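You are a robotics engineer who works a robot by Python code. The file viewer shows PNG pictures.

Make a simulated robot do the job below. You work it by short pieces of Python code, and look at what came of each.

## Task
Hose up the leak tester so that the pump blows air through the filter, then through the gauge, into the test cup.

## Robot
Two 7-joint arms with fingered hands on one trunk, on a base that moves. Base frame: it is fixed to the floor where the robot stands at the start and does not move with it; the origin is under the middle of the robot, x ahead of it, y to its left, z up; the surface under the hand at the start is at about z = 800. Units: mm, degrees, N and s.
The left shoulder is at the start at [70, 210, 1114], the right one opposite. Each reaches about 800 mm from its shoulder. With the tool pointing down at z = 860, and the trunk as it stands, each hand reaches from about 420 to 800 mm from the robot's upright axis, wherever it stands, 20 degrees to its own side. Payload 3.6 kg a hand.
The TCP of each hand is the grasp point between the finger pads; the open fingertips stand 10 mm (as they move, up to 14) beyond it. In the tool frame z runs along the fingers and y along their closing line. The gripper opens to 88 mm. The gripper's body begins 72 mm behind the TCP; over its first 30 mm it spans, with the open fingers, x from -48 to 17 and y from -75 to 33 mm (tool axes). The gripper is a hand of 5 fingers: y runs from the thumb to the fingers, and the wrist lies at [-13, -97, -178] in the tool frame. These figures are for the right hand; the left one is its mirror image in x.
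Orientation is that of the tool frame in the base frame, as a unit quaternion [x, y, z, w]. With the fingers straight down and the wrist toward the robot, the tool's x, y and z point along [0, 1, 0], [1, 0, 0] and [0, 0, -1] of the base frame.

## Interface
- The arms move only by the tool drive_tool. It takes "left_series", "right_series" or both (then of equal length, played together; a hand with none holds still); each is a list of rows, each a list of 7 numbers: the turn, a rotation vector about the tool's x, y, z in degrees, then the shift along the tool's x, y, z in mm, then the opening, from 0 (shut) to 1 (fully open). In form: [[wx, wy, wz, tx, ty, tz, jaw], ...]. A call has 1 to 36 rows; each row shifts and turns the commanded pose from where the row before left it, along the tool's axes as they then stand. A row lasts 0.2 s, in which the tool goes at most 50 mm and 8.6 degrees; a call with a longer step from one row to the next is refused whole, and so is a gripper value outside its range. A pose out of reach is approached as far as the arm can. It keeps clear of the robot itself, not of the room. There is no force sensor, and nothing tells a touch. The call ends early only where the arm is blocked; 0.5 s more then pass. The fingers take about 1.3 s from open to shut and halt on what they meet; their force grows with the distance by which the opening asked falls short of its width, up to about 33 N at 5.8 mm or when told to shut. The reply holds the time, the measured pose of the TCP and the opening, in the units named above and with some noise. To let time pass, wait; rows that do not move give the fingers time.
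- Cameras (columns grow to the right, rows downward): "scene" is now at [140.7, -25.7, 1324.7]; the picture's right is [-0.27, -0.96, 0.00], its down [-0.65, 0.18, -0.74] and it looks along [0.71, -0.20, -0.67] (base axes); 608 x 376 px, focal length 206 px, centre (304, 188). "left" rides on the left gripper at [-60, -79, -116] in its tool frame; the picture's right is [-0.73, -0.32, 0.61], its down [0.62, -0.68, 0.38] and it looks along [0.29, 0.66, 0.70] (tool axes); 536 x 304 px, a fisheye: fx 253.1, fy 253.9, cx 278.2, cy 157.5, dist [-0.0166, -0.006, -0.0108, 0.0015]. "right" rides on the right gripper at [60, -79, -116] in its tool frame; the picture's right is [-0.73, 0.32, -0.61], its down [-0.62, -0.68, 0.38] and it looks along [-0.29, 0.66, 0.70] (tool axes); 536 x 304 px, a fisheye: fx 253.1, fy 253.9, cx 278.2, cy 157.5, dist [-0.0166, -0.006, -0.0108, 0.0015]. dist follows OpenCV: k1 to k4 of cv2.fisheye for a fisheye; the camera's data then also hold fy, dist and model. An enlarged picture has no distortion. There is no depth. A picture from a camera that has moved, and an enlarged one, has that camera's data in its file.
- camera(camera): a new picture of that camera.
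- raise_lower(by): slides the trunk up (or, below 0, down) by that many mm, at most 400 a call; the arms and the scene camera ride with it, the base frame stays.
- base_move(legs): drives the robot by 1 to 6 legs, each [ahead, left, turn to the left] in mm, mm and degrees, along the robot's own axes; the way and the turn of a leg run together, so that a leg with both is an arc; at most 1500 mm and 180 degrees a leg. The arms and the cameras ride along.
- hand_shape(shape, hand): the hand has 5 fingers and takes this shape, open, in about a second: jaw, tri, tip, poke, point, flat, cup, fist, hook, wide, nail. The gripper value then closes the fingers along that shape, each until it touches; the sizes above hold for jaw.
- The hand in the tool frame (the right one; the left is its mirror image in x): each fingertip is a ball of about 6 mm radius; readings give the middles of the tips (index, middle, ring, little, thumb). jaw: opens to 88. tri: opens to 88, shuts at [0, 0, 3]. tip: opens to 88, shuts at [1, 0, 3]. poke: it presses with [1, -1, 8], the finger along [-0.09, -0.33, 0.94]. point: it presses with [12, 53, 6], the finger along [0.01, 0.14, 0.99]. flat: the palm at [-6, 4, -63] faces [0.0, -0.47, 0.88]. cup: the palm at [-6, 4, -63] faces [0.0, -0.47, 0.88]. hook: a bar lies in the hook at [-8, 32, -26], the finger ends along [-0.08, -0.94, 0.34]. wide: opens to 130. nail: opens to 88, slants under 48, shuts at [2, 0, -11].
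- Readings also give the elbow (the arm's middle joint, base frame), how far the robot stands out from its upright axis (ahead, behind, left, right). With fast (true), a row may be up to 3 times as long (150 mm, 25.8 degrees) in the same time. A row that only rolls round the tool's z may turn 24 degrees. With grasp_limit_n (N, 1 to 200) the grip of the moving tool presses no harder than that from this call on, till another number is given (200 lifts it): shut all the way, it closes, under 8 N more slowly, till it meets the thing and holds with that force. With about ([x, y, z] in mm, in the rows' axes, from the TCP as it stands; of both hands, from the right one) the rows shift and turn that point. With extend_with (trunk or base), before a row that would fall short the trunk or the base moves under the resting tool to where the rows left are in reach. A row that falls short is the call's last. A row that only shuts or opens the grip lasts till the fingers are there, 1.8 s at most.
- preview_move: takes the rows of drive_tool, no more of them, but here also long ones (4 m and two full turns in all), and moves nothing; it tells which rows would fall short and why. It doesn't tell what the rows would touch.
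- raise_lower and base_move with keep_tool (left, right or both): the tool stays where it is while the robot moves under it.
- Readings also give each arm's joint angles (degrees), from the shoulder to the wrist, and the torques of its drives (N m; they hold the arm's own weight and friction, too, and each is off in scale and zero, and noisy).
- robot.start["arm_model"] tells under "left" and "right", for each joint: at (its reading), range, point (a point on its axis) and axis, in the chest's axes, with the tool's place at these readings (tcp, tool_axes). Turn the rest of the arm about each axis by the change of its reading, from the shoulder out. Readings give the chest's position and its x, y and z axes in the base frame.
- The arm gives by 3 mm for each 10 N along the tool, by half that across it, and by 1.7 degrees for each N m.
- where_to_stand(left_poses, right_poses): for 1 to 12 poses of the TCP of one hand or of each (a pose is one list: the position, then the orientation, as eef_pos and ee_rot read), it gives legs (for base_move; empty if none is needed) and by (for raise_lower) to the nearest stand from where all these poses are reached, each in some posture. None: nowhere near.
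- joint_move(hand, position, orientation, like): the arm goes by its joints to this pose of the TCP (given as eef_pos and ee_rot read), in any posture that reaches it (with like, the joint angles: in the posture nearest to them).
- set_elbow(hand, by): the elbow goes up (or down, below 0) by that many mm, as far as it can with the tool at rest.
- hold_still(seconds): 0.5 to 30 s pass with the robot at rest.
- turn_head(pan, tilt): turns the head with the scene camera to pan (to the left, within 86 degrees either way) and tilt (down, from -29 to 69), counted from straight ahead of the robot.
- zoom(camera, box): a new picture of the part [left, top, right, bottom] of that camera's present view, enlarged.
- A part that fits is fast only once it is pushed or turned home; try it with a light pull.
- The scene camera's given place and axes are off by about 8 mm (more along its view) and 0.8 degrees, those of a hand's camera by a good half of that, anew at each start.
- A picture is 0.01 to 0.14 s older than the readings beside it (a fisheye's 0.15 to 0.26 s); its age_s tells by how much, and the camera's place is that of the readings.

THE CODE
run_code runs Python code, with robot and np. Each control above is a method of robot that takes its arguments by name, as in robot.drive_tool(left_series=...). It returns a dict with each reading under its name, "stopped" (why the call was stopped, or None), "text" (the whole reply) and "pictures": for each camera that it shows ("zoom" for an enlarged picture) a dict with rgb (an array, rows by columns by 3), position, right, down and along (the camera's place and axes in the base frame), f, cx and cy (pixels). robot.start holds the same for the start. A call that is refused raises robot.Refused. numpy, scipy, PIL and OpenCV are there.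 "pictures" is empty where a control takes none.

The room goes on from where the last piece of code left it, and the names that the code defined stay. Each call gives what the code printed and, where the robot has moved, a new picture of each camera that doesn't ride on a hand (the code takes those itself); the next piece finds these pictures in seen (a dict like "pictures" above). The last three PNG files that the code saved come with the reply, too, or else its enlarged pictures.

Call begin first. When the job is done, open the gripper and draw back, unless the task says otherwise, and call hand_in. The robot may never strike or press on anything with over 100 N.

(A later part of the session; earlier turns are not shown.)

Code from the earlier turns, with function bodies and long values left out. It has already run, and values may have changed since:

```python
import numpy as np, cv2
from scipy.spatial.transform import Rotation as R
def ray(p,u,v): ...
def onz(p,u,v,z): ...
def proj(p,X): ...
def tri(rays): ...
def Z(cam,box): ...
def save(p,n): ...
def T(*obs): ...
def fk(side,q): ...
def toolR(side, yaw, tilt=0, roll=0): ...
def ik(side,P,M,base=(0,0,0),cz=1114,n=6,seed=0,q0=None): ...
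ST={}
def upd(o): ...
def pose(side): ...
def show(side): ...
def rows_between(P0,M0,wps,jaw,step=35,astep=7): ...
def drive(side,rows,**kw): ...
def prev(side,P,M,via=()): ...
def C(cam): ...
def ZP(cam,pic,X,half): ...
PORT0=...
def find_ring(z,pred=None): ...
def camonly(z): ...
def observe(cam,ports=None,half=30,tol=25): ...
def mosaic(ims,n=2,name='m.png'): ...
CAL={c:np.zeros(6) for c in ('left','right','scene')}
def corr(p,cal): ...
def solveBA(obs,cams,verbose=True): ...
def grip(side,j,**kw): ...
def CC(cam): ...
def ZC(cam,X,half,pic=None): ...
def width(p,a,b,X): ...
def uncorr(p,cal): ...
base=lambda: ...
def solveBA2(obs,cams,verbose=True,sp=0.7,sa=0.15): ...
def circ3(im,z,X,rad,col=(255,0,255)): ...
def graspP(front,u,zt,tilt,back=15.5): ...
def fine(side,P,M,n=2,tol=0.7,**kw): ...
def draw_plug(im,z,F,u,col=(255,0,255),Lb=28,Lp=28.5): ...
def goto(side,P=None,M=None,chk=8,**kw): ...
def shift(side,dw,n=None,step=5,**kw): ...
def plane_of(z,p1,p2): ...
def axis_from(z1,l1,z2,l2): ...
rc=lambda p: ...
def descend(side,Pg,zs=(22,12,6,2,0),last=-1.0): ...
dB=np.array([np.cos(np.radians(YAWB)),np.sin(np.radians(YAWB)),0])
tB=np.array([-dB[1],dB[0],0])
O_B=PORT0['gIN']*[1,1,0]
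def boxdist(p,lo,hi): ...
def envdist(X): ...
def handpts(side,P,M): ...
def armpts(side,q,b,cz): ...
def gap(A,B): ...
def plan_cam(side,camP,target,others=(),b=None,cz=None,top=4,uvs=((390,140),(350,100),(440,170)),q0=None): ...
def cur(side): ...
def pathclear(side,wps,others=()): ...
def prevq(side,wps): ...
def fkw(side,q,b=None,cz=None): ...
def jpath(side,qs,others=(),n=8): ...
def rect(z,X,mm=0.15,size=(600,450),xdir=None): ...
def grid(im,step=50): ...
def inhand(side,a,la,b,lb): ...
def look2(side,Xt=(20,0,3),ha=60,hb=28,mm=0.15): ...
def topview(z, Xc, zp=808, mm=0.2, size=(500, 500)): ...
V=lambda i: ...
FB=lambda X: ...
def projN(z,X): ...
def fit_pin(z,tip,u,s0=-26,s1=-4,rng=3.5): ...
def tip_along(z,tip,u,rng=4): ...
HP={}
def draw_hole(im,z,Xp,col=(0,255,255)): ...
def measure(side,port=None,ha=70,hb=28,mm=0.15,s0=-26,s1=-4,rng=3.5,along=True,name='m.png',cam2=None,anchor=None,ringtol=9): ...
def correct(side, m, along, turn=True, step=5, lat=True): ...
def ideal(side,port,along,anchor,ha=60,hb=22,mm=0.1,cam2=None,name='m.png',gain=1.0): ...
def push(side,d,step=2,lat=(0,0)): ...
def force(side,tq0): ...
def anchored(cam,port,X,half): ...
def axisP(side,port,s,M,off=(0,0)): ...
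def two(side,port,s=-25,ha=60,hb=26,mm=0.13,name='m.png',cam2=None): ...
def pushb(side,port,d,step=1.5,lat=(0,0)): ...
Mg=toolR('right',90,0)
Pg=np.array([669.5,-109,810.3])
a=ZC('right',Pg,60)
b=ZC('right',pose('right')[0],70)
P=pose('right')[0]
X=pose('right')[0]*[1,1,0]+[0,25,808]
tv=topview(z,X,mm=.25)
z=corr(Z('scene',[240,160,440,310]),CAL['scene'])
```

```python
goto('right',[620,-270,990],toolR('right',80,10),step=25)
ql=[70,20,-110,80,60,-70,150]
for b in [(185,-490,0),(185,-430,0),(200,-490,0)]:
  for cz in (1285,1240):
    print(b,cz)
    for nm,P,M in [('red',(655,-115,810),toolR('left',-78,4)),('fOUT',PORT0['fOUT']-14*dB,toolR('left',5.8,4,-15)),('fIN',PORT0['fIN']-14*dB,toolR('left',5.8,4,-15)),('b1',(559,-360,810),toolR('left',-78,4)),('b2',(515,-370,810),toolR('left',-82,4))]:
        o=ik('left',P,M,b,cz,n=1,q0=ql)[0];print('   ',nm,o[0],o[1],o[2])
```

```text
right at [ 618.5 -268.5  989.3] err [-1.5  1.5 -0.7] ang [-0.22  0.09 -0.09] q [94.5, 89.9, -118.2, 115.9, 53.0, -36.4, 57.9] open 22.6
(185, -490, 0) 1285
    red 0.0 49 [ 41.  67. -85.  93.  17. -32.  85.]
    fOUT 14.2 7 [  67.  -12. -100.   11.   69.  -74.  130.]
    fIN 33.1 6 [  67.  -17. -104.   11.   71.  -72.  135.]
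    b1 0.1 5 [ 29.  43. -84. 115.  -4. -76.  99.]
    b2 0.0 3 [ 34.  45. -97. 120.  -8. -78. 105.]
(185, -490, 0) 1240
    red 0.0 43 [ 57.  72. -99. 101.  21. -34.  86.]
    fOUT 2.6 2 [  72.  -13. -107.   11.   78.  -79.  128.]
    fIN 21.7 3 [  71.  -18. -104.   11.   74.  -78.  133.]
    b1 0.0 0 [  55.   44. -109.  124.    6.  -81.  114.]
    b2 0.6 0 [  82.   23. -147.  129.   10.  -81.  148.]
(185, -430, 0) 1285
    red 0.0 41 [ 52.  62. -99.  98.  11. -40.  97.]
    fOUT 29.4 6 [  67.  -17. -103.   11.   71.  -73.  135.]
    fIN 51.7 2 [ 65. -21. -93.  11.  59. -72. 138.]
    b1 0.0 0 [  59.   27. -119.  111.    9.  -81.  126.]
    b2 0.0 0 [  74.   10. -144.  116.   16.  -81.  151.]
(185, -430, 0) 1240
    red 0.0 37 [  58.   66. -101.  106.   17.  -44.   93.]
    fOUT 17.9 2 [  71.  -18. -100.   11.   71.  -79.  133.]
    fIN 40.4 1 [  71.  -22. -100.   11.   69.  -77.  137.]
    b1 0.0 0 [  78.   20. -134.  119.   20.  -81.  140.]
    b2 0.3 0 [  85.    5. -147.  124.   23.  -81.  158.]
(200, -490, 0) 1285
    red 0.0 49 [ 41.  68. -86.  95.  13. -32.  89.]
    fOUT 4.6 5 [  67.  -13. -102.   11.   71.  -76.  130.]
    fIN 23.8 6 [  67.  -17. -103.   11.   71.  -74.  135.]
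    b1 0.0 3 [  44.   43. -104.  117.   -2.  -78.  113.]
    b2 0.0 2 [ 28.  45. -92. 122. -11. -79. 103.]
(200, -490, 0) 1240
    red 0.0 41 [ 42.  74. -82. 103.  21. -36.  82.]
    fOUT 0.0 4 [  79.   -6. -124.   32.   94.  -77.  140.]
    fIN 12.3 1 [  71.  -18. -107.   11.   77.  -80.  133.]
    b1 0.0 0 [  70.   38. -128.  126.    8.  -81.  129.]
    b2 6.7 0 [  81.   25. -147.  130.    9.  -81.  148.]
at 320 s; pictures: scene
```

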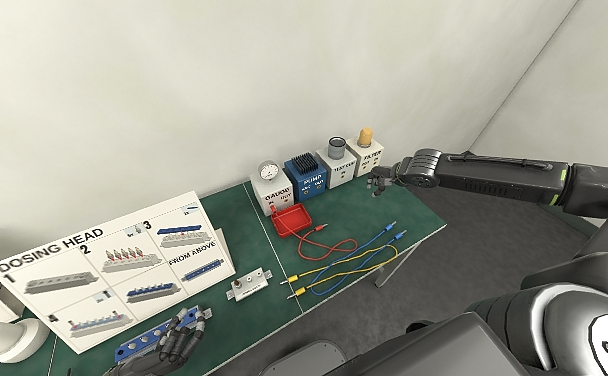

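```python
def camclear(side,P,M):
    sg=1 if side=='right' else -1;A=R.from_matrix(np.c_[[-.73,.32*sg,-.61*sg],[-.62*sg,-.68,.38],[-.29*sg,.66,.70]]).as_matrix()
    g=np.array([[a,b,c] for a in (-15,0,15) for b in (-15,0,15) for c in (2,-15,-32)]);pts=np.array([62*sg,-81,-116])+g@A.T
    st=np.array([[62*sg,-88,-125]])+np.linspace(0,1,6)[:,None]*np.array([[-45*sg,-5,-30]])
    X=P+np.r_[pts,st]@M.T;p=np.c_[(X-O_B)@dB,(X-O_B)@tB,X[:,2]]
    def cyl(s,t,r,top): return np.hypot(np.maximum(0,np.hypot(p[:,0]-s,p[:,1]-t)-r),np.maximum(0,p[:,2]-top))
    dial=np.hypot(np.maximum(0,np.hypot(p[:,1]+29.5,p[:,2]-980)-36),np.maximum(0,42-p[:,0]))
    return {k:round(float(v.min())) for k,v in dict(box=boxdist(p,[0,-545,800],[120,35,924]),dial=dial,fins=boxdist(p,[24,-218,900],[100,-138,957]),cup=cyl(62,-326,35,993),filt=cyl(60,-474,27,1003)).items()}
for port,side,rolls,bs in [('fOUT','left',(-45,-55),[(185,-490,0),(185,-560,0),(200,-560,8)]),('fIN','left',(-15,-22),[(185,-640,0),(200,-640,10),(200,-700,10)]),('pOUT','left',(-25,-35),[(170,-330,0),(170,-400,0)]),('cIN','right',(5,10),[(200,-120,0),(200,-60,0)]),('gOUT','right',(50,58),[(169,123,0),(169,60,0)])]:
    for ro in rolls:
        M=toolR(side,5.8,4,ro);P=PORT0[port]-13*dB;print(port,ro,camclear(side,P,M))
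        for b in bs:
            o=ik(side,P,M,b,1270,n=1,q0=ql)[0];print('    ',b,o[0],o[1],o[2])
```

```text
fOUT -45 {'box': 63, 'dial': 330, 'fins': 181, 'cup': 39, 'filt': 13}
     (185, -490, 0) 0.0 21 [ 70.  10. -98.  39.  91. -60. 127.]
     (185, -560, 0) 0.0 22 [ 70.  19. -98.  43.  93. -59. 122.]
     (200, -560, 8) 0.0 20 [ 69.   6. -97.  31.  93. -61. 115.]
fOUT -55 {'box': 56, 'dial': 301, 'fins': 156, 'cup': 13, 'filt': 36}
     (185, -490, 0) 0.0 25 [ 66.  14. -90.  40.  95. -56. 119.]
     (185, -560, 0) 0.0 25 [ 66.  22. -92.  42. 101. -56. 112.]
     (200, -560, 8) 0.0 21 [ 66.   8. -90.  30.  99. -60. 106.]
fIN -15 {'box': 57, 'dial': 467, 'fins': 316, 'cup': 172, 'filt': 35}
     (185, -640, 0) 0.0 7 [  71.   -1. -111.   18.   81.  -74.  125.]
     (200, -640, 10) 15.5 9 [ 68. -14. -99.  11.  67. -72. 122.]
     (200, -700, 10) 10.1 9 [ 67.  -8. -85.  11.  54. -72. 116.]
fIN -22 {'box': 60, 'dial': 449, 'fins': 299, 'cup': 155, 'filt': 19}
     (185, -640, 0) 0.0 11 [  74.    7. -112.   30.   87.  -70.  128.]
     (200, -640, 10) 10.1 9 [ 68. -11. -94.  11.  69. -70. 118.]
     (200, -700, 10) 6.3 9 [ 68.  -6. -84.  11.  61. -70. 112.]
pOUT -25 {'box': 62, 'dial': 146, 'fins': 33, 'cup': 39, 'filt': 188}
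     (170, -330, 0) 0.0 14 [  76.   11. -114.   43.   88.  -67.  135.]
     (170, -400, 0) 0.0 15 [  76.   20. -112.   46.   86.  -66.  130.]
pOUT -35 {'box': 66, 'dial': 120, 'fins': 33, 'cup': 66, 'filt': 218}
     (170, -330, 0) 0.0 18 [  74.   18. -107.   47.   89.  -63.  131.]
     (170, -400, 0) 0.0 19 [  73.   25. -105.   48.   89.  -62.  124.]
cIN 5 {'box': 39, 'dial': 155, 'fins': 23, 'cup': 23, 'filt': 175}
     (200, -120, 0) 0.0 8 [  80.    9. -127.   51.   78.  -73.  139.]
     (200, -60, 0) 0.0 10 [  80.   18. -124.   56.   73.  -71.  136.]
cIN 10 {'box': 46, 'dial': 168, 'fins': 35, 'cup': 12, 'filt': 163}
     (200, -120, 0) 0.0 10 [  80.   12. -123.   53.   78.  -71.  137.]
     (200, -60, 0) 0.0 12 [  79.   21. -121.   57.   74.  -69.  134.]
gOUT 50 {'box': 59, 'dial': 14, 'fins': 34, 'cup': 169, 'filt': 323}
     (169, 123, 0) 0.0 22 [ 68.  25. -96.  47.  99. -59. 105.]
     (169, 60, 0) 0.0 22 [ 69.  19. -97.  47.  96. -59. 112.]
gOUT 58 {'box': 52, 'dial': 33, 'fins': 20, 'cup': 145, 'filt': 300}
     (169, 123, 0) 0.0 22 [ 66.  25. -94.  41. 109. -59.  94.]
     (169, 60, 0) 0.0 23 [ 65.  19. -91.  43. 102. -58. 102.]
at 320 s; pictures: none, as the robot has not moved
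```

```python
print('left env',np.min(envdist(cur('left')[0])-cur('left')[1]))
upd(robot.base_move(legs=[[16,-643,0]]));print(base(),ST['chest position']);show('left');show('right')
upd(robot.turn_head(pan=15,tilt=48))
res=plan_cam('right',PORT0['fOUT']-dB*200-tB*390+[0,0,75],PORT0['fOUT']-dB*20,[armpts('left',[70,14,-95,41,93,-58,123],base(),1285)])
```

```text
left env 108.07961521006962
(179.1, -535.6, np.float64(-0.5156480934199318)) [180.1, -535.6, 1285.1]
left t 323.2 pos [487.4, -385.8, 995.4] rot [0.708, -0.168, 0.64, 0.248] open 25.6 q [54.6, 78.8, -120.0, 122.8, 34.1, 46.2, -80.5] elb [314.2, -30.3, 1225.3]
right t 323.2 pos [627.0, -926.5, 990.5] rot [0.765, 0.638, 0.069, -0.057] open 22.6 q [94.6, 90.0, -118.1, 116.0, 53.3, -36.2, 57.8] elb [268.8, -1052.0, 1273.6]
35.0 margin 42 clear 158 [ 746.97 -698.06  967.86] [ 38.  51. -64.  81. -13.  39. -16.] (206, 100, 90) tz [ 0.87  0.46 -0.18]
34.8 margin 39 clear 147 [ 772.51 -711.25  944.04] [ 57.  48. -91.  69.   8.  42.   3.] (206, 100, 120) tz [ 0.74  0.44 -0.51]
34.5 margin 24 clear 91 [ 659.88 -672.81  945.15] [ 14.  43. -35.  84. 131. -57. 125.] (166, 140, 30) tz [0.57 0.78 0.26]
34.2 margin 30 clear 129 [ 782.41 -721.04  909.4 ] [ 51.  39. -77.  51. -11.  51.  43.] (206, 100, 150) tz [ 0.47  0.49 -0.73]
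at 325 s; pictures: scene
```

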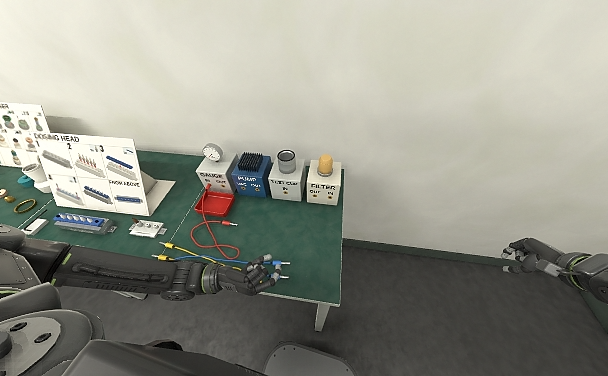

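```python
def jgo(side,q,PM=None,minc=25,n=8,qs=()):
    oth='left' if side=='right' else 'right'
    wps,ce,co=jpath(side,list(qs)+[q],[cur(oth)],n)
    if PM is not None: wps[-1]=PM
    t=prevq(side,wps);print('clear',ce,co,t)
    if min(ce,co)<minc or not t.startswith('every'): print('NOT MOVED');return False
    goto(side,wps[-1][0],wps[-1][1],via=wps[:-1],step=30,astep=7);return True
x=res[0];jgo('right',x[5],(x[3],x[4]))
Mg=toolR('left',-80,4);Ph=np.array([650,-130,900.])
o=ik('left',Ph,Mg,base(),1285,n=1,q0=[50,70,-100,100,20,-35,85])[0];print(o)
jgo('left',o[2],(Ph,Mg))
```

```text
clear 158 310 every row is in reach
right at [ 746.8 -697.1  969.1] err [-0.17  0.96  1.24] ang [ 0.02 -0.29  0.06] q [36.1, 50.0, -60.5, 80.9, -16.9, 39.3, -14.0] open 22.6
(np.float64(0.0), 40, array([ 39.,  79., -72., 104.,  36., -34.,  65.]), array([129., 507., -61.]))
clear 60 301 every row is in reach
left at [ 649.7 -129.6  901.3] err [-0.3  0.4  1.3] ang [-0.29 -0.24  0.07] q [10.3, 74.7, -37.4, 104.1, 38.8, -39.1, 54.4] open 25.6
at 337 s; pictures: scene
```

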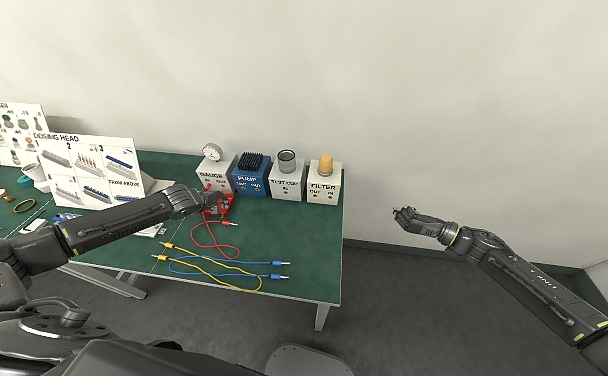

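```python
grip('left',0.27,grasp_limit_n=10)
goto('left',[645,-120,855],Mg,step=15);upd(robot.hold_still(seconds=.5))
X=np.array([655,-125,808.]);z=ZC('left',X,75);tv=topview(z,X);save(tv,'a.png')
zr=ZC('right',X,20);save(rect(zr,X,0.25),'b.png')
```

```text
left at [ 645.6 -118.5  853.7] err [ 0.6  1.5 -1.3] ang [ 0.24  0.2  -0.19] q [8.5, 69.9, -38.9, 96.7, 35.4, -34.1, 52.4] open 24.5
at 340 s; pictures: scene, a.png, b.png
```

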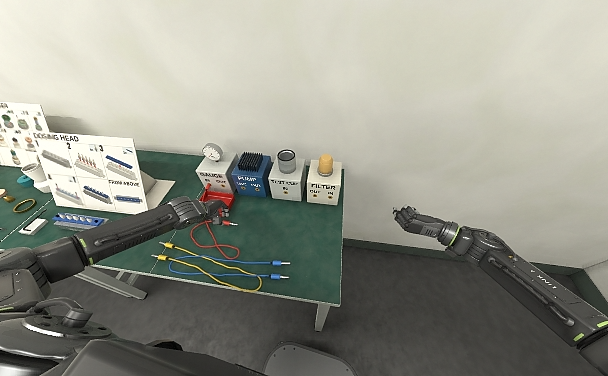

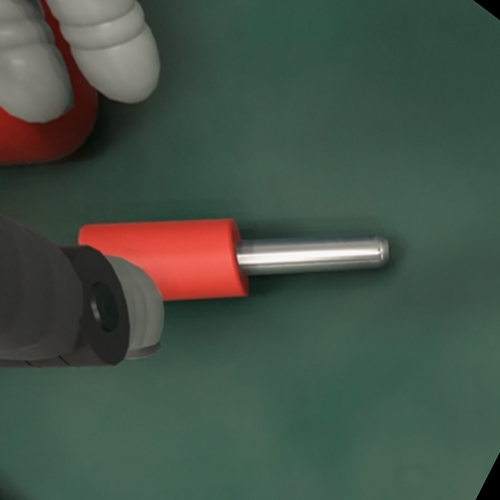

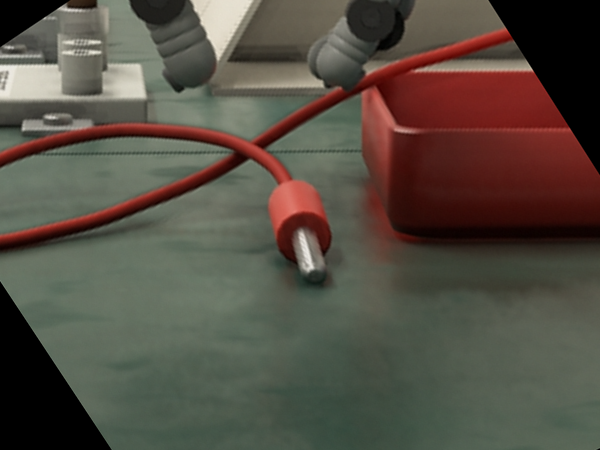

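```python
rb=rect(zr,X,0.25)
for (u_,v_),pb in (((387,251),(314,272)),((240,257.5),(304,237))): print(T((z,*proj(z,tv['W'](u_,v_))),(rb,*pb)))
F=tv['W'](240,257.5);u=tv['W'](387,251)-F
Pg,yaw=graspP(F,u,810,2,back=14.5);Mg=toolR('left',yaw,2);print(F,Pg,yaw)
grip('left',0.23)
goto('left',Pg+[-1,0,30],Mg,step=10)
descend('left',Pg+[-1,0,0],zs=(18,9,4,0),last=-1.5)
a0=ZC('left',Pg+[0,-10,0],60);b0=rect(ZC('right',Pg,20),Pg,0.2);mosaic([a0['rgb'],b0['rgb']])
```

```text
(array([ 658.78, -150.97,  800.9 ]), array([0.4, 0.4]))
(array([ 655.67, -121.51,  804.19]), array([0.3, 0.3]))
[ 653.5 -123.   808. ] [ 652.85 -108.41  810.  ] -87.46816237755006
left at [ 652.1 -107.8  839.8] err [ 0.25  0.61 -0.2 ] ang [-0.1  -0.12  0.22] q [13.2, 68.9, -44.0, 90.5, 43.8, -28.2, 37.6] open 20.8
18 [-0.35 -1.29 18.4 ] [7.09, 10.79, 6.62, 2.5] 22.0
9 [-0.75 -1.39  7.8 ] [7.2, 11.35, 6.21, 2.13] 21.4
4 [0.15 0.61 3.2 ] [6.91, 11.25, 6.04, 1.93] 21.7
0 [-0.35  0.01  1.8 ] [7.21, 10.72, 6.56, 2.27] 22.1
last [1.95 1.51 1.  ] [6.91, 11.1, 6.53, 2.25] [[-7.7, 15.7, 2.7], [7.1, 16.1, 2.6], [21.4, -4.8, -47.5], [29.9, -7.7, -53.1], [0.5, -17.0, 2.0]]
at 348 s; pictures: scene, m.png
```

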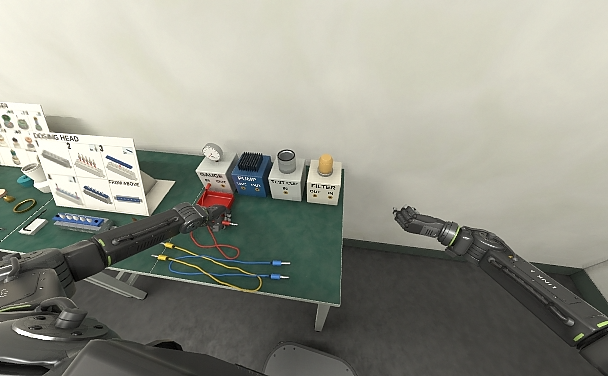

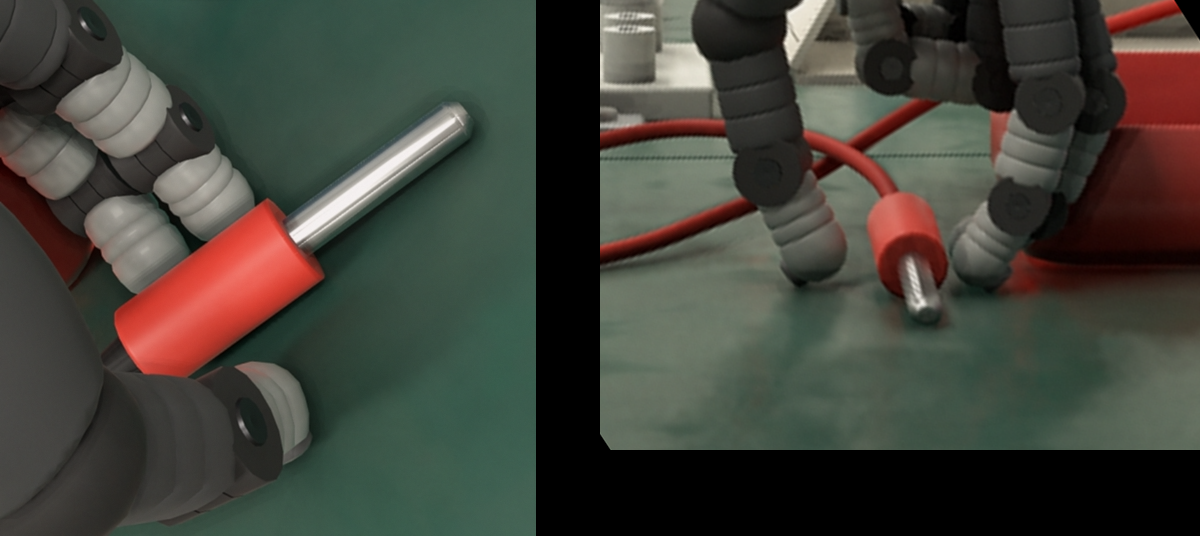

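```python
shift('left',[1.2,0,-1.5]);upd(robot.hold_still(seconds=.5));print(pose('left')[0],ST['left_joint torques'])
grip('left',0.0,grasp_limit_n=10);upd(robot.hold_still(seconds=.5));print(pose('left')[0],ST['left_opening'],ST['left_fingertips'])
shift('left',[-3,-4,14],step=4);upd(robot.hold_still(seconds=1.5));print(ST['left_opening'],ST['left_fingertips'])
a,b=look2('left',hb=20);mosaic([a['rgb'],b['rgb']])
```

```text
left shift [ 1.2  0.  -1.5] got [-0.2 -3.6 -2. ] at [ 653.6 -110.5  809. ] turn [0. 0. 0.]
[ 653.7 -108.4  810. ] [5.1, 10.17, 5.07, 1.56, 0.03, 0.16, -0.26]
[ 652.5 -108.7  810.4] 4.9 [[-7.8, 7.6, 4.3], [7.3, 8.3, 3.2], [21.2, -5.7, -49.0], [30.2, -7.1, -54.5], [0.6, -13.9, 2.8]]
left shift [-3. -4. 14.] got [-2.5 -3.1 11.4] at [ 650.  -111.8  821.8] turn [-0.08 -0.08  0.  ]
4.9 [[-7.8, 7.6, 4.3], [8.1, 8.2, 2.8], [21.0, -6.2, -54.1], [29.8, -6.2, -58.6], [1.0, -13.2, 3.6]]
at 354 s; pictures: scene, m.png
```

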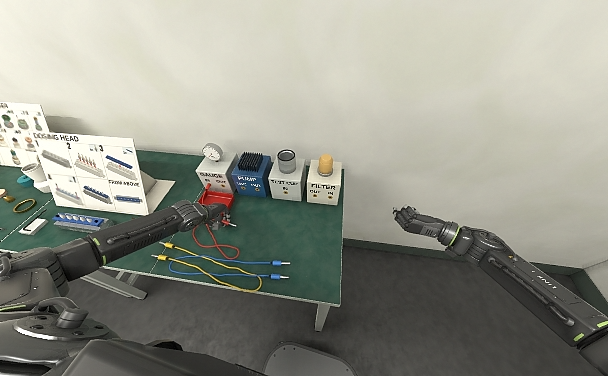

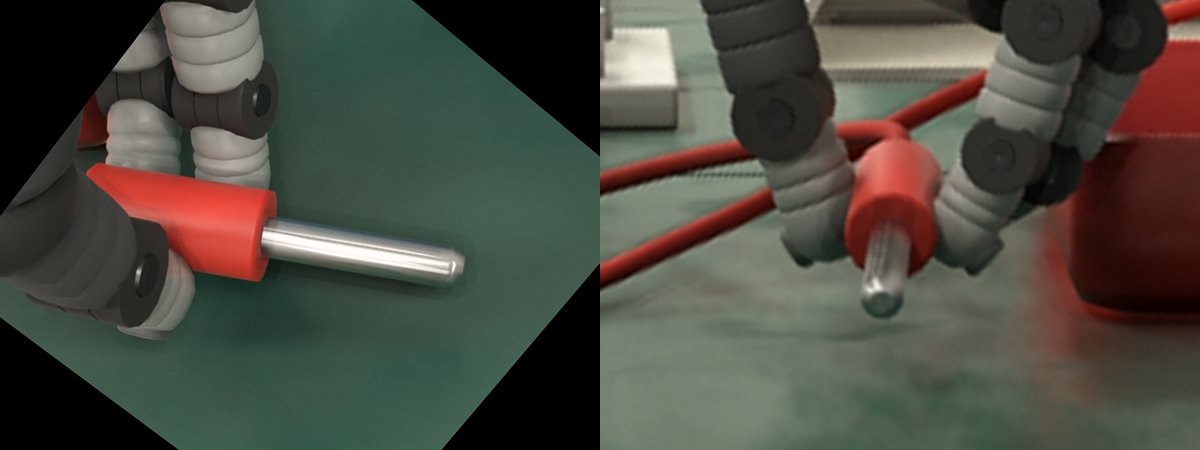

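```python
def sep(side):
    f=np.array(ST[side+'_fingertips']);return (f[0,1]+f[1,1])/2-f[4,1]
def carry(side,wps,step=10,astep=3):
    for P_,M_ in wps:
        goto(side,P_,M_,step=step,astep=astep,quiet=True);print(pose(side)[0],'sep',round(sep(side),1),ST[side+'_joint angles'])
        if sep(side)<16: raise RuntimeError('lost')
Mi=toolR('left',5.8,4,-50);Pp=PORT0['fOUT']-dB*90+[0,0,8]
wps=[([648,-135,850],Mg),([655,-230,855],toolR('left',-72,3,-5)),([670,-330,860],toolR('left',-40,4,-20)),([705,-405,862],toolR('left',-10,4,-38)),(Pp,Mi)]
print(prevq('left',wps),pathclear('left',wps[1:],[cur('right')]))
carry('left',wps[:3])
z=corr(Z('scene',[170,140,370,300]),CAL['scene']);save(z,'a.png')
```

```text
every row is in reach (0, 190)
[ 649.9 -135.3  850.8] sep 21.0 [11.2, 68.7, -41.4, 96.6, 38.3, -33.0, 43.0]
[ 654.4 -229.6  855. ] sep 20.2 [15.4, 54.3, -40.6, 105.0, 23.4, -62.1, 64.1]
[ 670.2 -330.5  862.1] sep 20.2 [45.5, 43.9, -71.0, 97.2, 39.9, -81.0, 105.9]
at 360 s; pictures: scene, a.png
```

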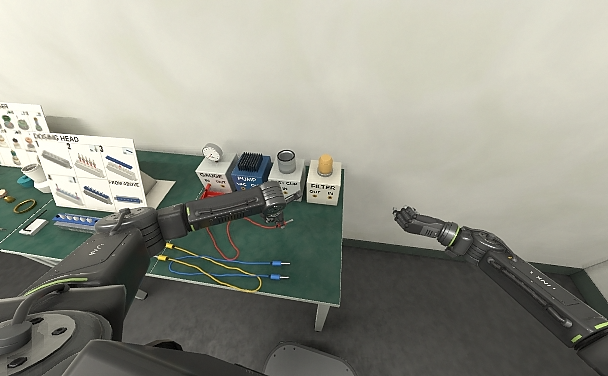

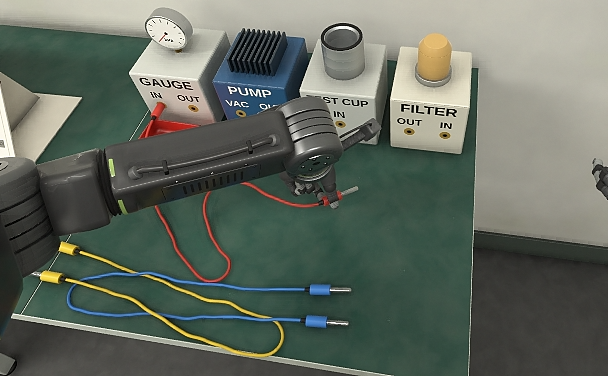

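```python
carry('left',wps[3:]);upd(robot.hold_still(seconds=.5))
a,b=look2('left',(35,0,3),ha=70,hb=28,mm=0.2);mosaic([a['rgb'],b['rgb']])
```

```text
[ 704.1 -404.8  860.1] sep 19.8 [58.9, 34.6, -84.4, 81.8, 64.7, -71.3, 132.7]
[ 741.7 -425.6  860.5] sep 19.8 [55.0, 32.1, -77.4, 73.8, 69.9, -63.4, 138.4]
at 366 s; pictures: scene, m.png
```

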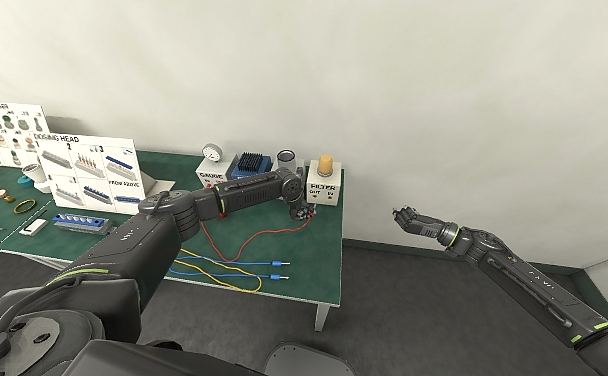

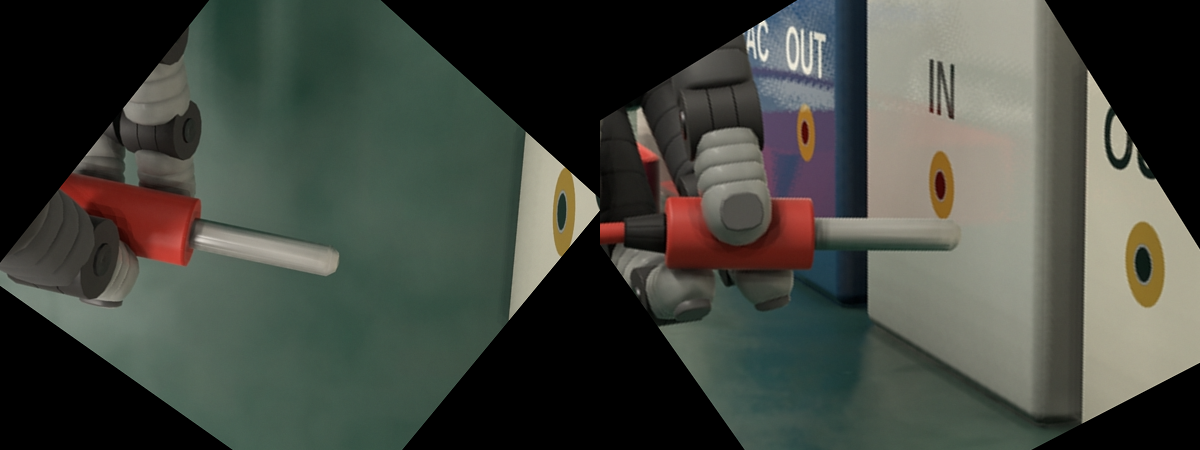

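```python
HP['left']=inhand('left',a,[(339,262),(194,232.5)],b,[(360,235),(214,233.5)])
CURP='fOUT'
m=measure('left','fOUT',ha=85,mm=.2,name='a.png')
correct('left',m,-32)
m=measure('left','fOUT',ha=75,mm=.17)
P,M=pose('left');print(camclear('left',P+dB*62,M))
```

```text
stereo angle 80 tip [-42.39  -4.11  10.38] [-43.18  -4.28  10.77] [0.9 0.9] front [-13.19  -1.69   3.23] [-14.58  -2.01   3.5 ] [1.4 1.4] len 30.2 u tool [-0.97 -0.08  0.24] world yaw,pitch [-4.88 -2.22]
ring seen [True, True] shifts [array([ 1.38, -0.7 ,  0.55]), array([-0.43,  0.71,  2.69])]
open 4.7 stereo 80 tipH [-42.39  -5.38   8.13] uH [-0.97 -0.08  0.23] yaw,pitch [-4.79 -1.97] scores [5.6 8.6]
tip-port (along,left,up) [-45.35  -8.76  10.73]
left at [ 752.8 -422.   848. ] err [-1.41  1.05 -0.58] ang [0.09 0.46 0.08] q [53.3, 30.8, -76.9, 72.7, 64.2, -60.8, 150.6] open 4.7
ring seen [True, True] shifts [array([-0.  ,  0.26, -0.08]), array([-0.41,  0.71,  2.71])]
open 4.7 stereo 82 tipH [-45.41  -7.28  10.12] uH [-0.96 -0.08  0.25] yaw,pitch [ 5.27 -1.39] scores [5.  5.4]
tip-port (along,left,up) [-31.06  -0.13  -1.02]
{'box': 59, 'dial': 307, 'fins': 159, 'cup': 26, 'filt': 39}
at 369 s; pictures: scene, a.png, m.png
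```

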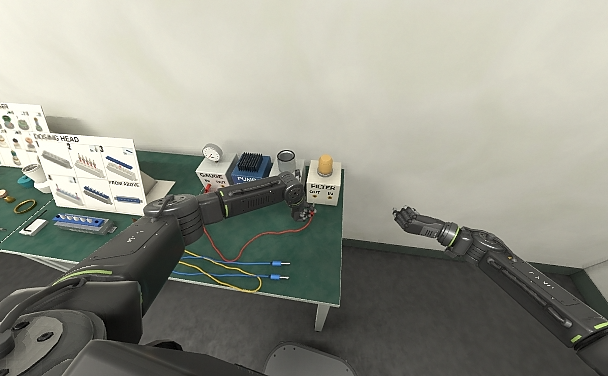

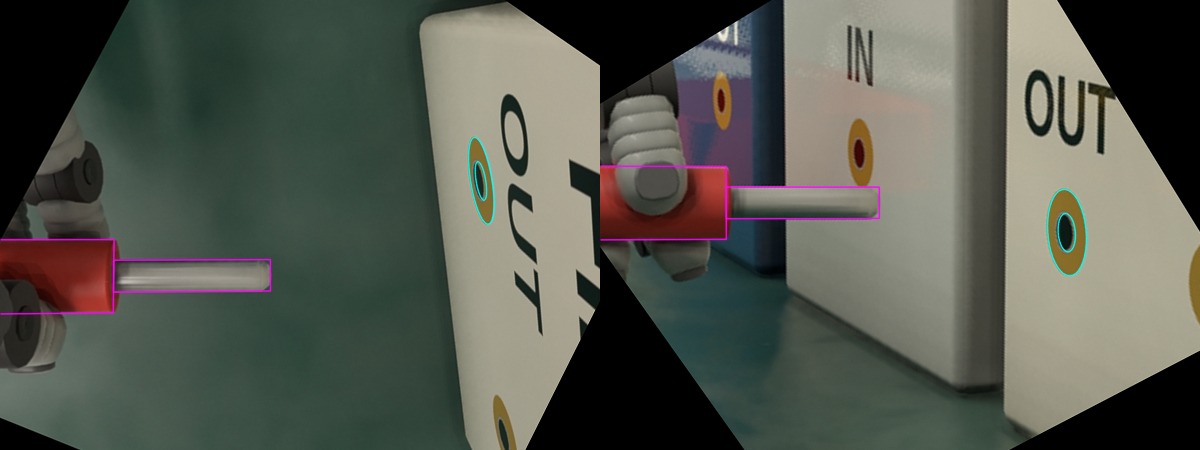

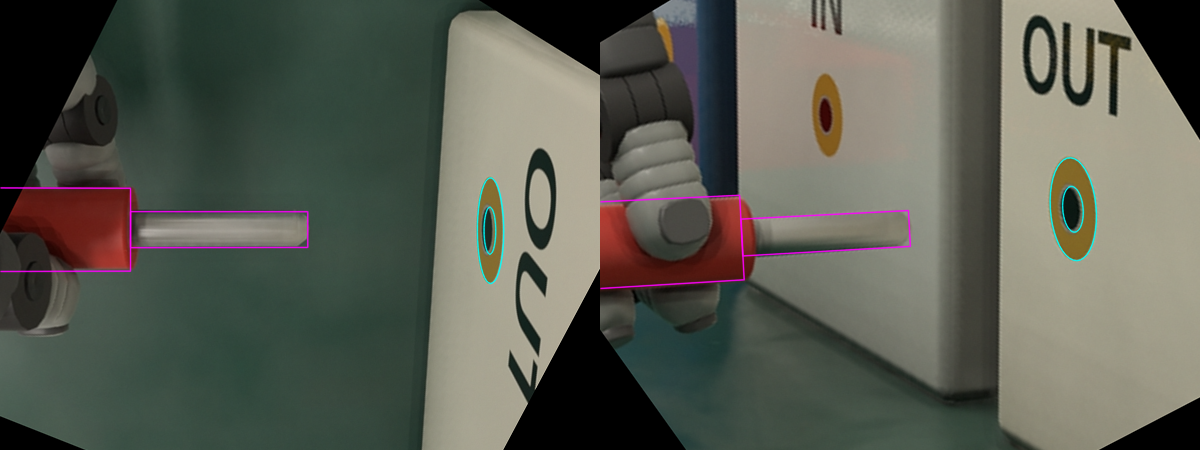

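```python
anch=m['sh'];correct('left',m,-7)
HPs=HP['left'];m=measure('left','fOUT',ha=60,anchor=anch,along=False,rng=2.5,name='a.png');HP['left']=HPs
qs=ideal('left','fOUT',m['e'][0],m['sh'])
```

```text
left at [ 778.1 -421.5  848. ] err [ 1.27 -1.14  0.01] ang [-0.14  0.06 -0.05] q [55.7, 28.2, -78.0, 66.4, 66.4, -58.8, 147.5] open 4.7
ring seen [False, True] shifts [array([-0.  ,  0.26, -0.08]), array([-0.31,  0.64,  2.57])]
open 4.7 stereo 83 tipH [-45.68  -6.7    9.16] uH [-0.97 -0.08  0.23] yaw,pitch [6.36 0.87] scores [5.6 5.3]
tip-port (along,left,up) [-5.59 -0.28  0.15]
at 371 s; pictures: scene, a.png, m.png
```

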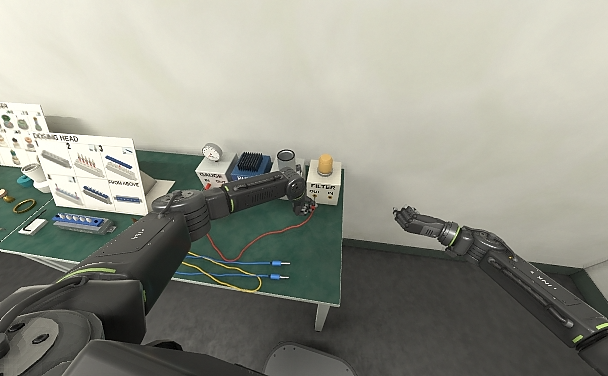

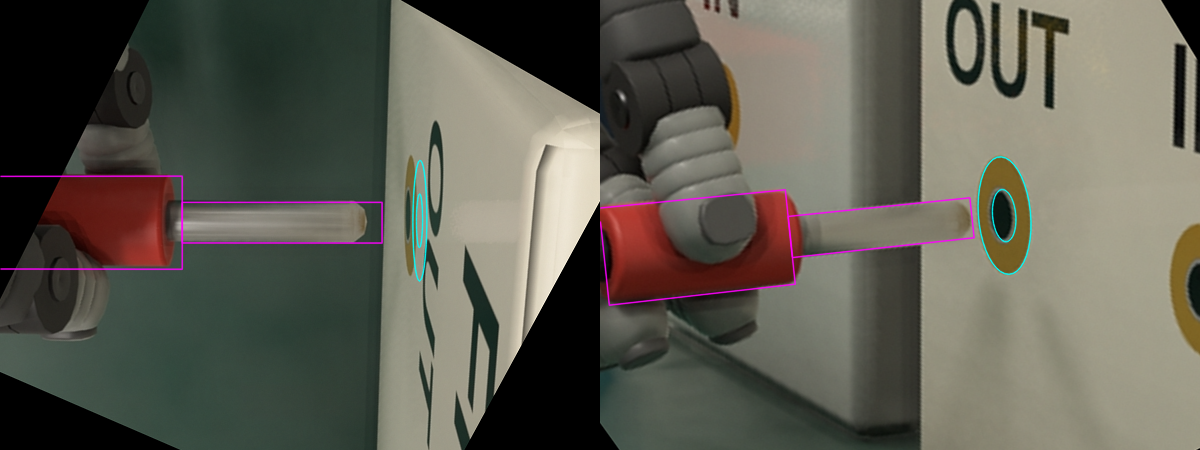

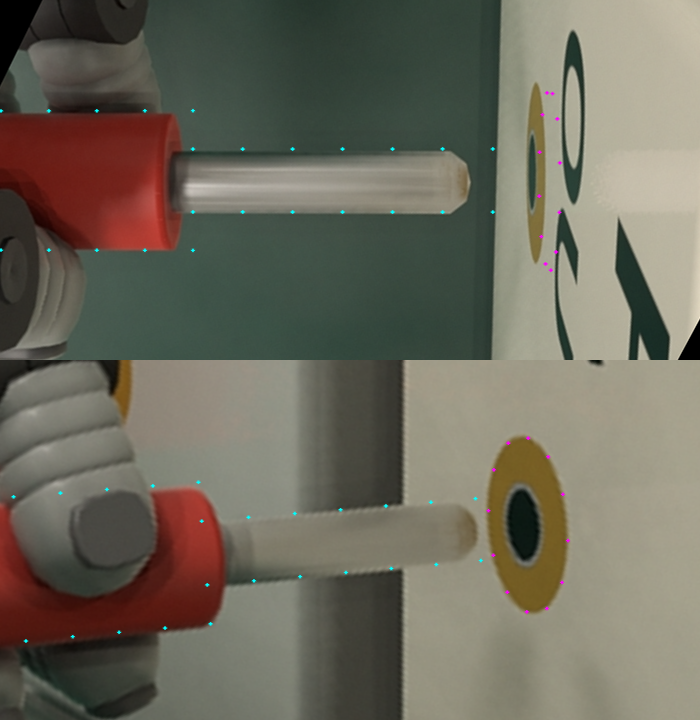

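```python
tq0=np.array(ST['left_joint torques']);anch=[m['sh'][0]+1.4*dB-0.9*tB,m['sh'][1]]
shift('left',tB*0.9+dB*2,step=2)
al=push('left',12);print(force('left',tq0))
qs=ideal('left','fOUT',al,anch)
```

```text
left shift [1.9 1.1 0. ] got [1.9 2.4 0. ] at [ 780.3 -419.2  848. ] turn [ 0.02 -0.1   0.05]
left shift [11.94  1.21  0.  ] got [11.6  0.6  0.7] at [ 791.9 -418.6  848.7] turn [0. 0. 0.]
tip by hand [8.08 0.25 0.84] open 4.4 tq [14.76, 1.77, 5.81, 2.85, 0.16, 0.36, -0.19]
[ 0.24 -0.44 -0.46]
at 374 s; pictures: scene, m.png
```

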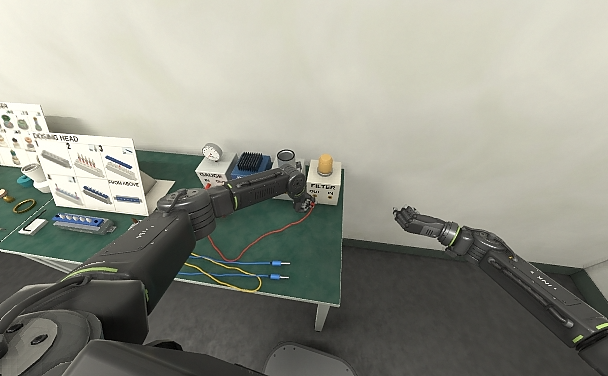

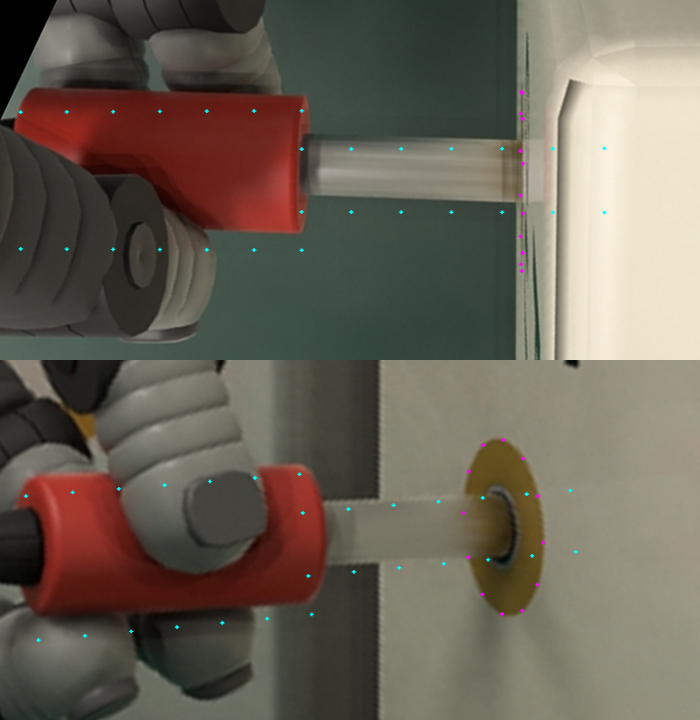

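```python
al=push('left',12,lat=(-1.2,-1.2));print(force('left',tq0))
ims=[]
def side_view(side,port,s=-25,hb=24):
    oth='left' if side=='right' else 'right';Xc=PORT0[port]+dB*s;return rect(ZC(oth,Xc,hb),Xc,0.14,(600,300))['rgb']
ims.append(side_view('left','fOUT'))
grip('left',0.0,grasp_limit_n=19);upd(robot.hold_still(seconds=.5));print(sep('left'),force('left',tq0))
ims.append(side_view('left','fOUT'))
for i in range(4):
    s,F=pushb('left','fOUT',3);ims.append(side_view('left','fOUT'))
    if F[0]>14: break
mosaic(ims,2)
```

```text
left shift [12.06  0.02 -1.2 ] got [ 9.8 -1.4 -1.2] at [ 801.6 -419.7  847.6] turn [0.07 0.17 0.07]
tip by hand [18.08 -2.18 -0.31] open 4.6 tq [17.32, 2.18, 7.13, 1.96, -0.38, 1.08, -0.05]
[ 5.25 -0.04  0.05]
11.850000000000001 [4.44 6.86 3.51]
tips at [-26.07  -5.82  -8.97] F [10.76  6.12  4.04] open 2.3 [-9.8, 5.1, 4.3] [0.7, -6.8, 1.1]
tips at [-25.34  -5.59  -8.57] F [12.47  6.19  3.73] open 2.1 [-7.7, 5.1, 3.6] [2.4, -7.1, 0.2]
tips at [-21.56  -6.88  -9.17] F [14.26  7.41  4.28] open 1.0 [-7.7, 5.3, 3.3] [2.4, -7.1, 0.2]
at 381 s; pictures: scene, m.png
```

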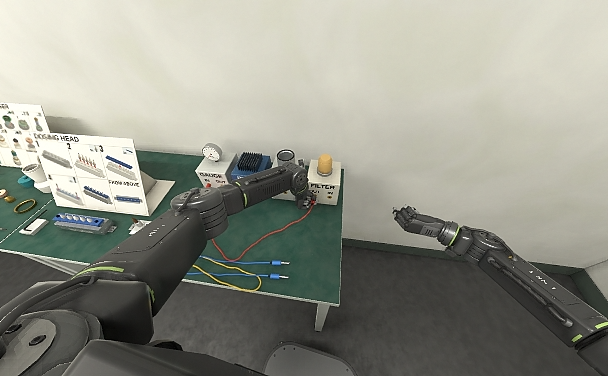

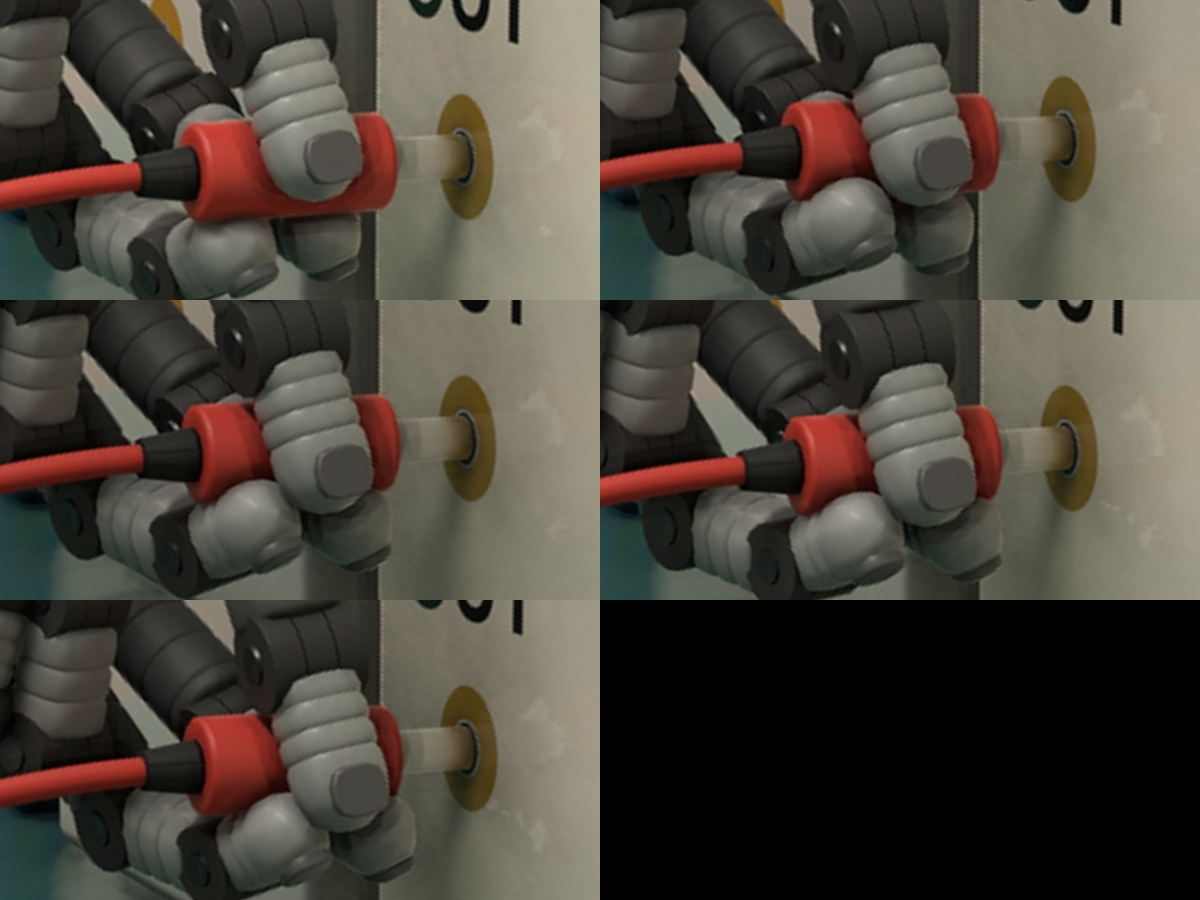

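```python
pushb('left','fOUT',-6,step=2)
grip('left',0.3);upd(robot.hold_still(seconds=.5));print(pose('left')[0],ST['left_fingertips'],force('left',tq0))
P,M=pose('left');shift('left',-M[:,2]*32-dB*10,step=8)
Mp=toolR('left',5.8,15,-35);Pq=axisP('left','fOUT',-28,Mp);print(camclear('left',Pq+dB*20,Mp),prevq('left',[(Pq-Mp[:,2]*35-dB*15,Mp),(Pq,Mp),(Pq+dB*20,Mp)]))
goto('left',Pq-Mp[:,2]*35-dB*15,Mp,step=8,astep=4)
a,b=two('left','fOUT',-25)
```

```text
tips at [-22.4   -7.3   -8.47] F [2.56 8.68 4.53] open 1.3 [-7.7, 5.3, 3.3] [-0.1, -7.3, 1.4]
[ 806.2 -417.2  846.2] [[-7.1, 18.7, 2.4], [7.4, 18.7, 3.0], [20.2, -5.7, -46.0], [31.6, -7.0, -51.9], [-1.5, -20.5, 2.5]] [ 0.2  -0.31 -0.55]
left shift [-20.29  21.57  20.18] got [-20.6  21.7  21.4] at [ 785.6 -395.5  867.6] turn [ 0.02 -0.1   0.05]
{'box': 76, 'dial': 351, 'fins': 203, 'cup': 67, 'filt': 12} every row is in reach
left at [ 776.1 -401.7  880.2] err [ 1.1  -1.24 -1.3 ] ang [-0.21 -0.09  0.35] q [61.6, 28.9, -83.2, 74.5, 55.9, -71.8, 155.4] open 29.7
at 387 s; pictures: scene, m.png
```

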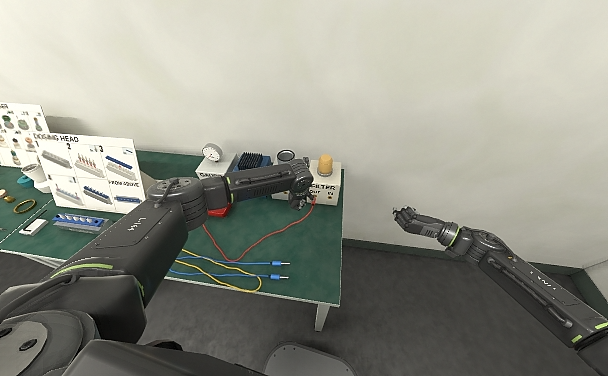

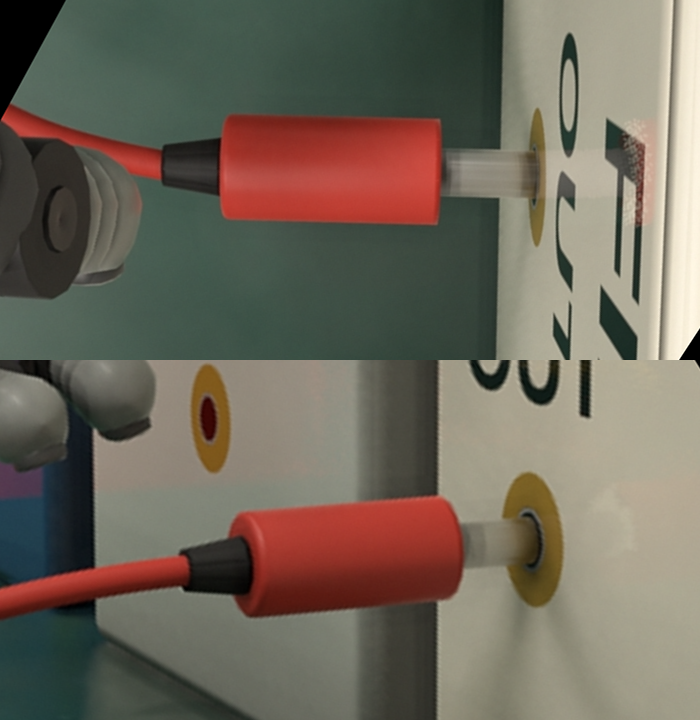

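```python
upd(robot.hand_shape(shape='tip',hand='left'));grip('left',0.27,grasp_limit_n=10)
Mp=toolR('left',5.8,17,-38);Pq=axisP('left','fOUT',-32,Mp)
goto('left',Pq-Mp[:,2]*22,Mp,step=8,astep=3)
goto('left',Pq,Mp,step=5);fine('left',Pq,Mp,n=3)
tq0=np.array(ST['left_joint torques'])
a,b=two('left','fOUT',-25);ims=[a['rgb'],b['rgb']]
grip('left',0.0,grasp_limit_n=10);upd(robot.hold_still(seconds=.5));print(ST['left_opening'],ST['left_fingertips'],force('left',tq0),pose('left')[0]-Pq)
a,b=two('left','fOUT',-25);ims+=[a['rgb'],b['rgb']];mosaic(ims)
```

```text
left at [ 788.6 -405.2  872. ] err [-0.52  0.23  1.74] ang [ 0.11  0.02 -0.28] q [60.2, 27.6, -82.2, 70.5, 55.4, -67.2, 154.4] open 22.1
left at [ 796.9 -417.2  853.9] err [0.07 0.47 0.22] ang [ 0.07  0.09 -0.07] q [59.2, 23.3, -82.2, 63.9, 54.8, -65.1, 152.8] open 22.1
left fine [ 796.9 -417.4  853.9] [0.07 0.27 0.22] [ 0.09 -0.12  0.  ]
10.3 [[-1.1, 10.1, 3.3], [6.7, -3.0, -48.4], [21.0, -5.4, -52.8], [31.3, -6.6, -57.6], [0.1, -11.4, 1.9]] [ 0.78 -0.88 -0.18] [-0.23  0.57  0.12]
at 395 s; pictures: scene, m.png
```

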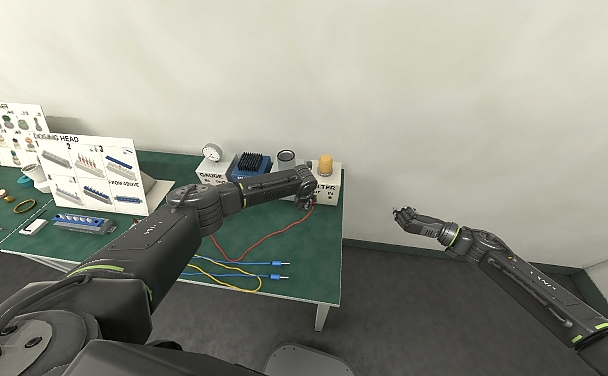

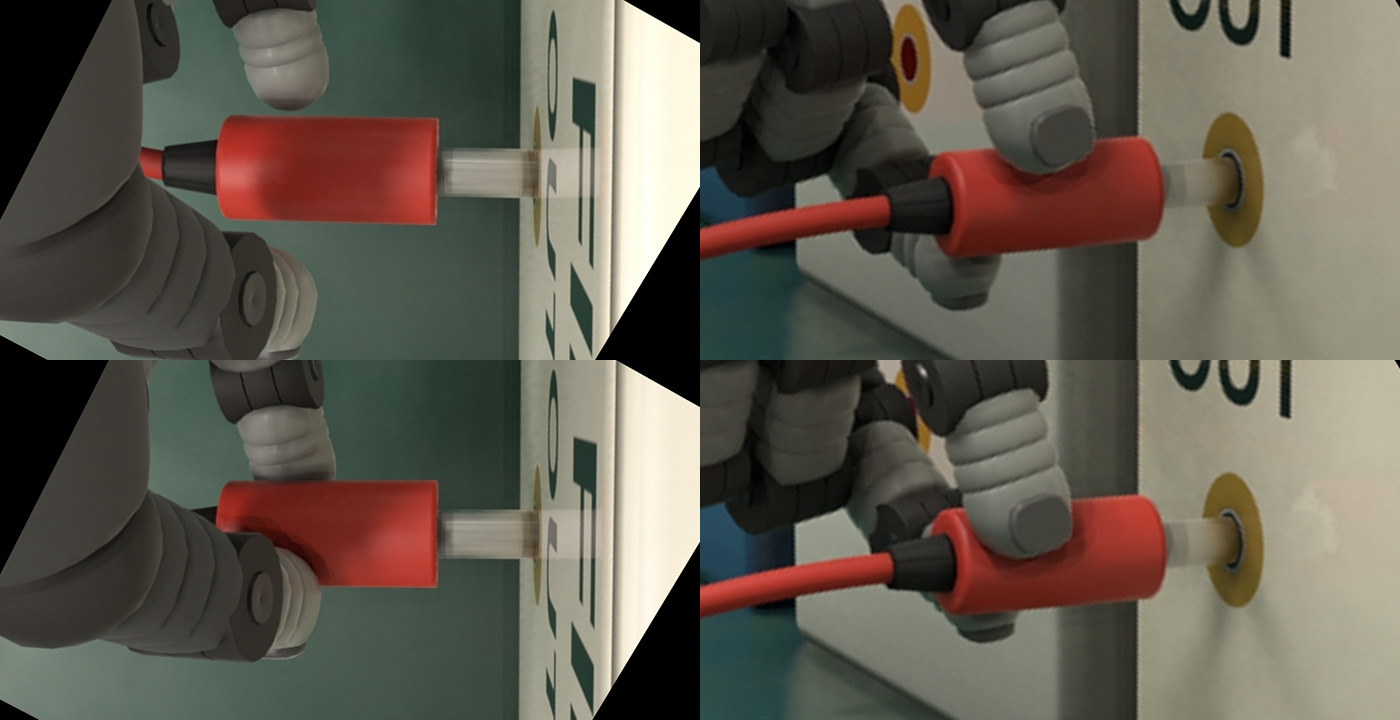

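```python
def presshome(side,port,n=8,fmax=14.5,smax=-13,d=3):
    ims=[];F=force(side,tq0)
    for i in range(n):
        lat=-np.clip(np.where(np.abs(F[1:])>1.2,F[1:]*0.3,0),-1,1)
        s,F=pushb(side,port,d,lat=lat);ims.append(side_view(side,port))
        if F[0]>fmax or s>smax or sep(side)<15 or np.hypot(*F[1:])>6: break
    mosaic(ims[-6:],2)
grip('left',0.0,grasp_limit_n=20);upd(robot.hold_still(seconds=.5));print(ST['left_opening'],ST['left_fingertips'],force('left',tq0))
presshome('left','fOUT',n=8,smax=-17)
```

```text
8.5 [[-1.1, 10.4, 2.9], [7.2, -2.6, -48.9], [20.9, -3.2, -54.6], [31.3, -5.8, -59.3], [-0.8, -9.9, 2.2]] [ 1.26 -0.64 -0.6 ]
tips at [-32.36   0.81  -0.59] F [ 3.93 -0.53  0.49] open 8.5 [-1.1, 10.4, 2.9] [-0.2, -10.0, 1.8]
at 397 s; pictures: scene, m.png
```

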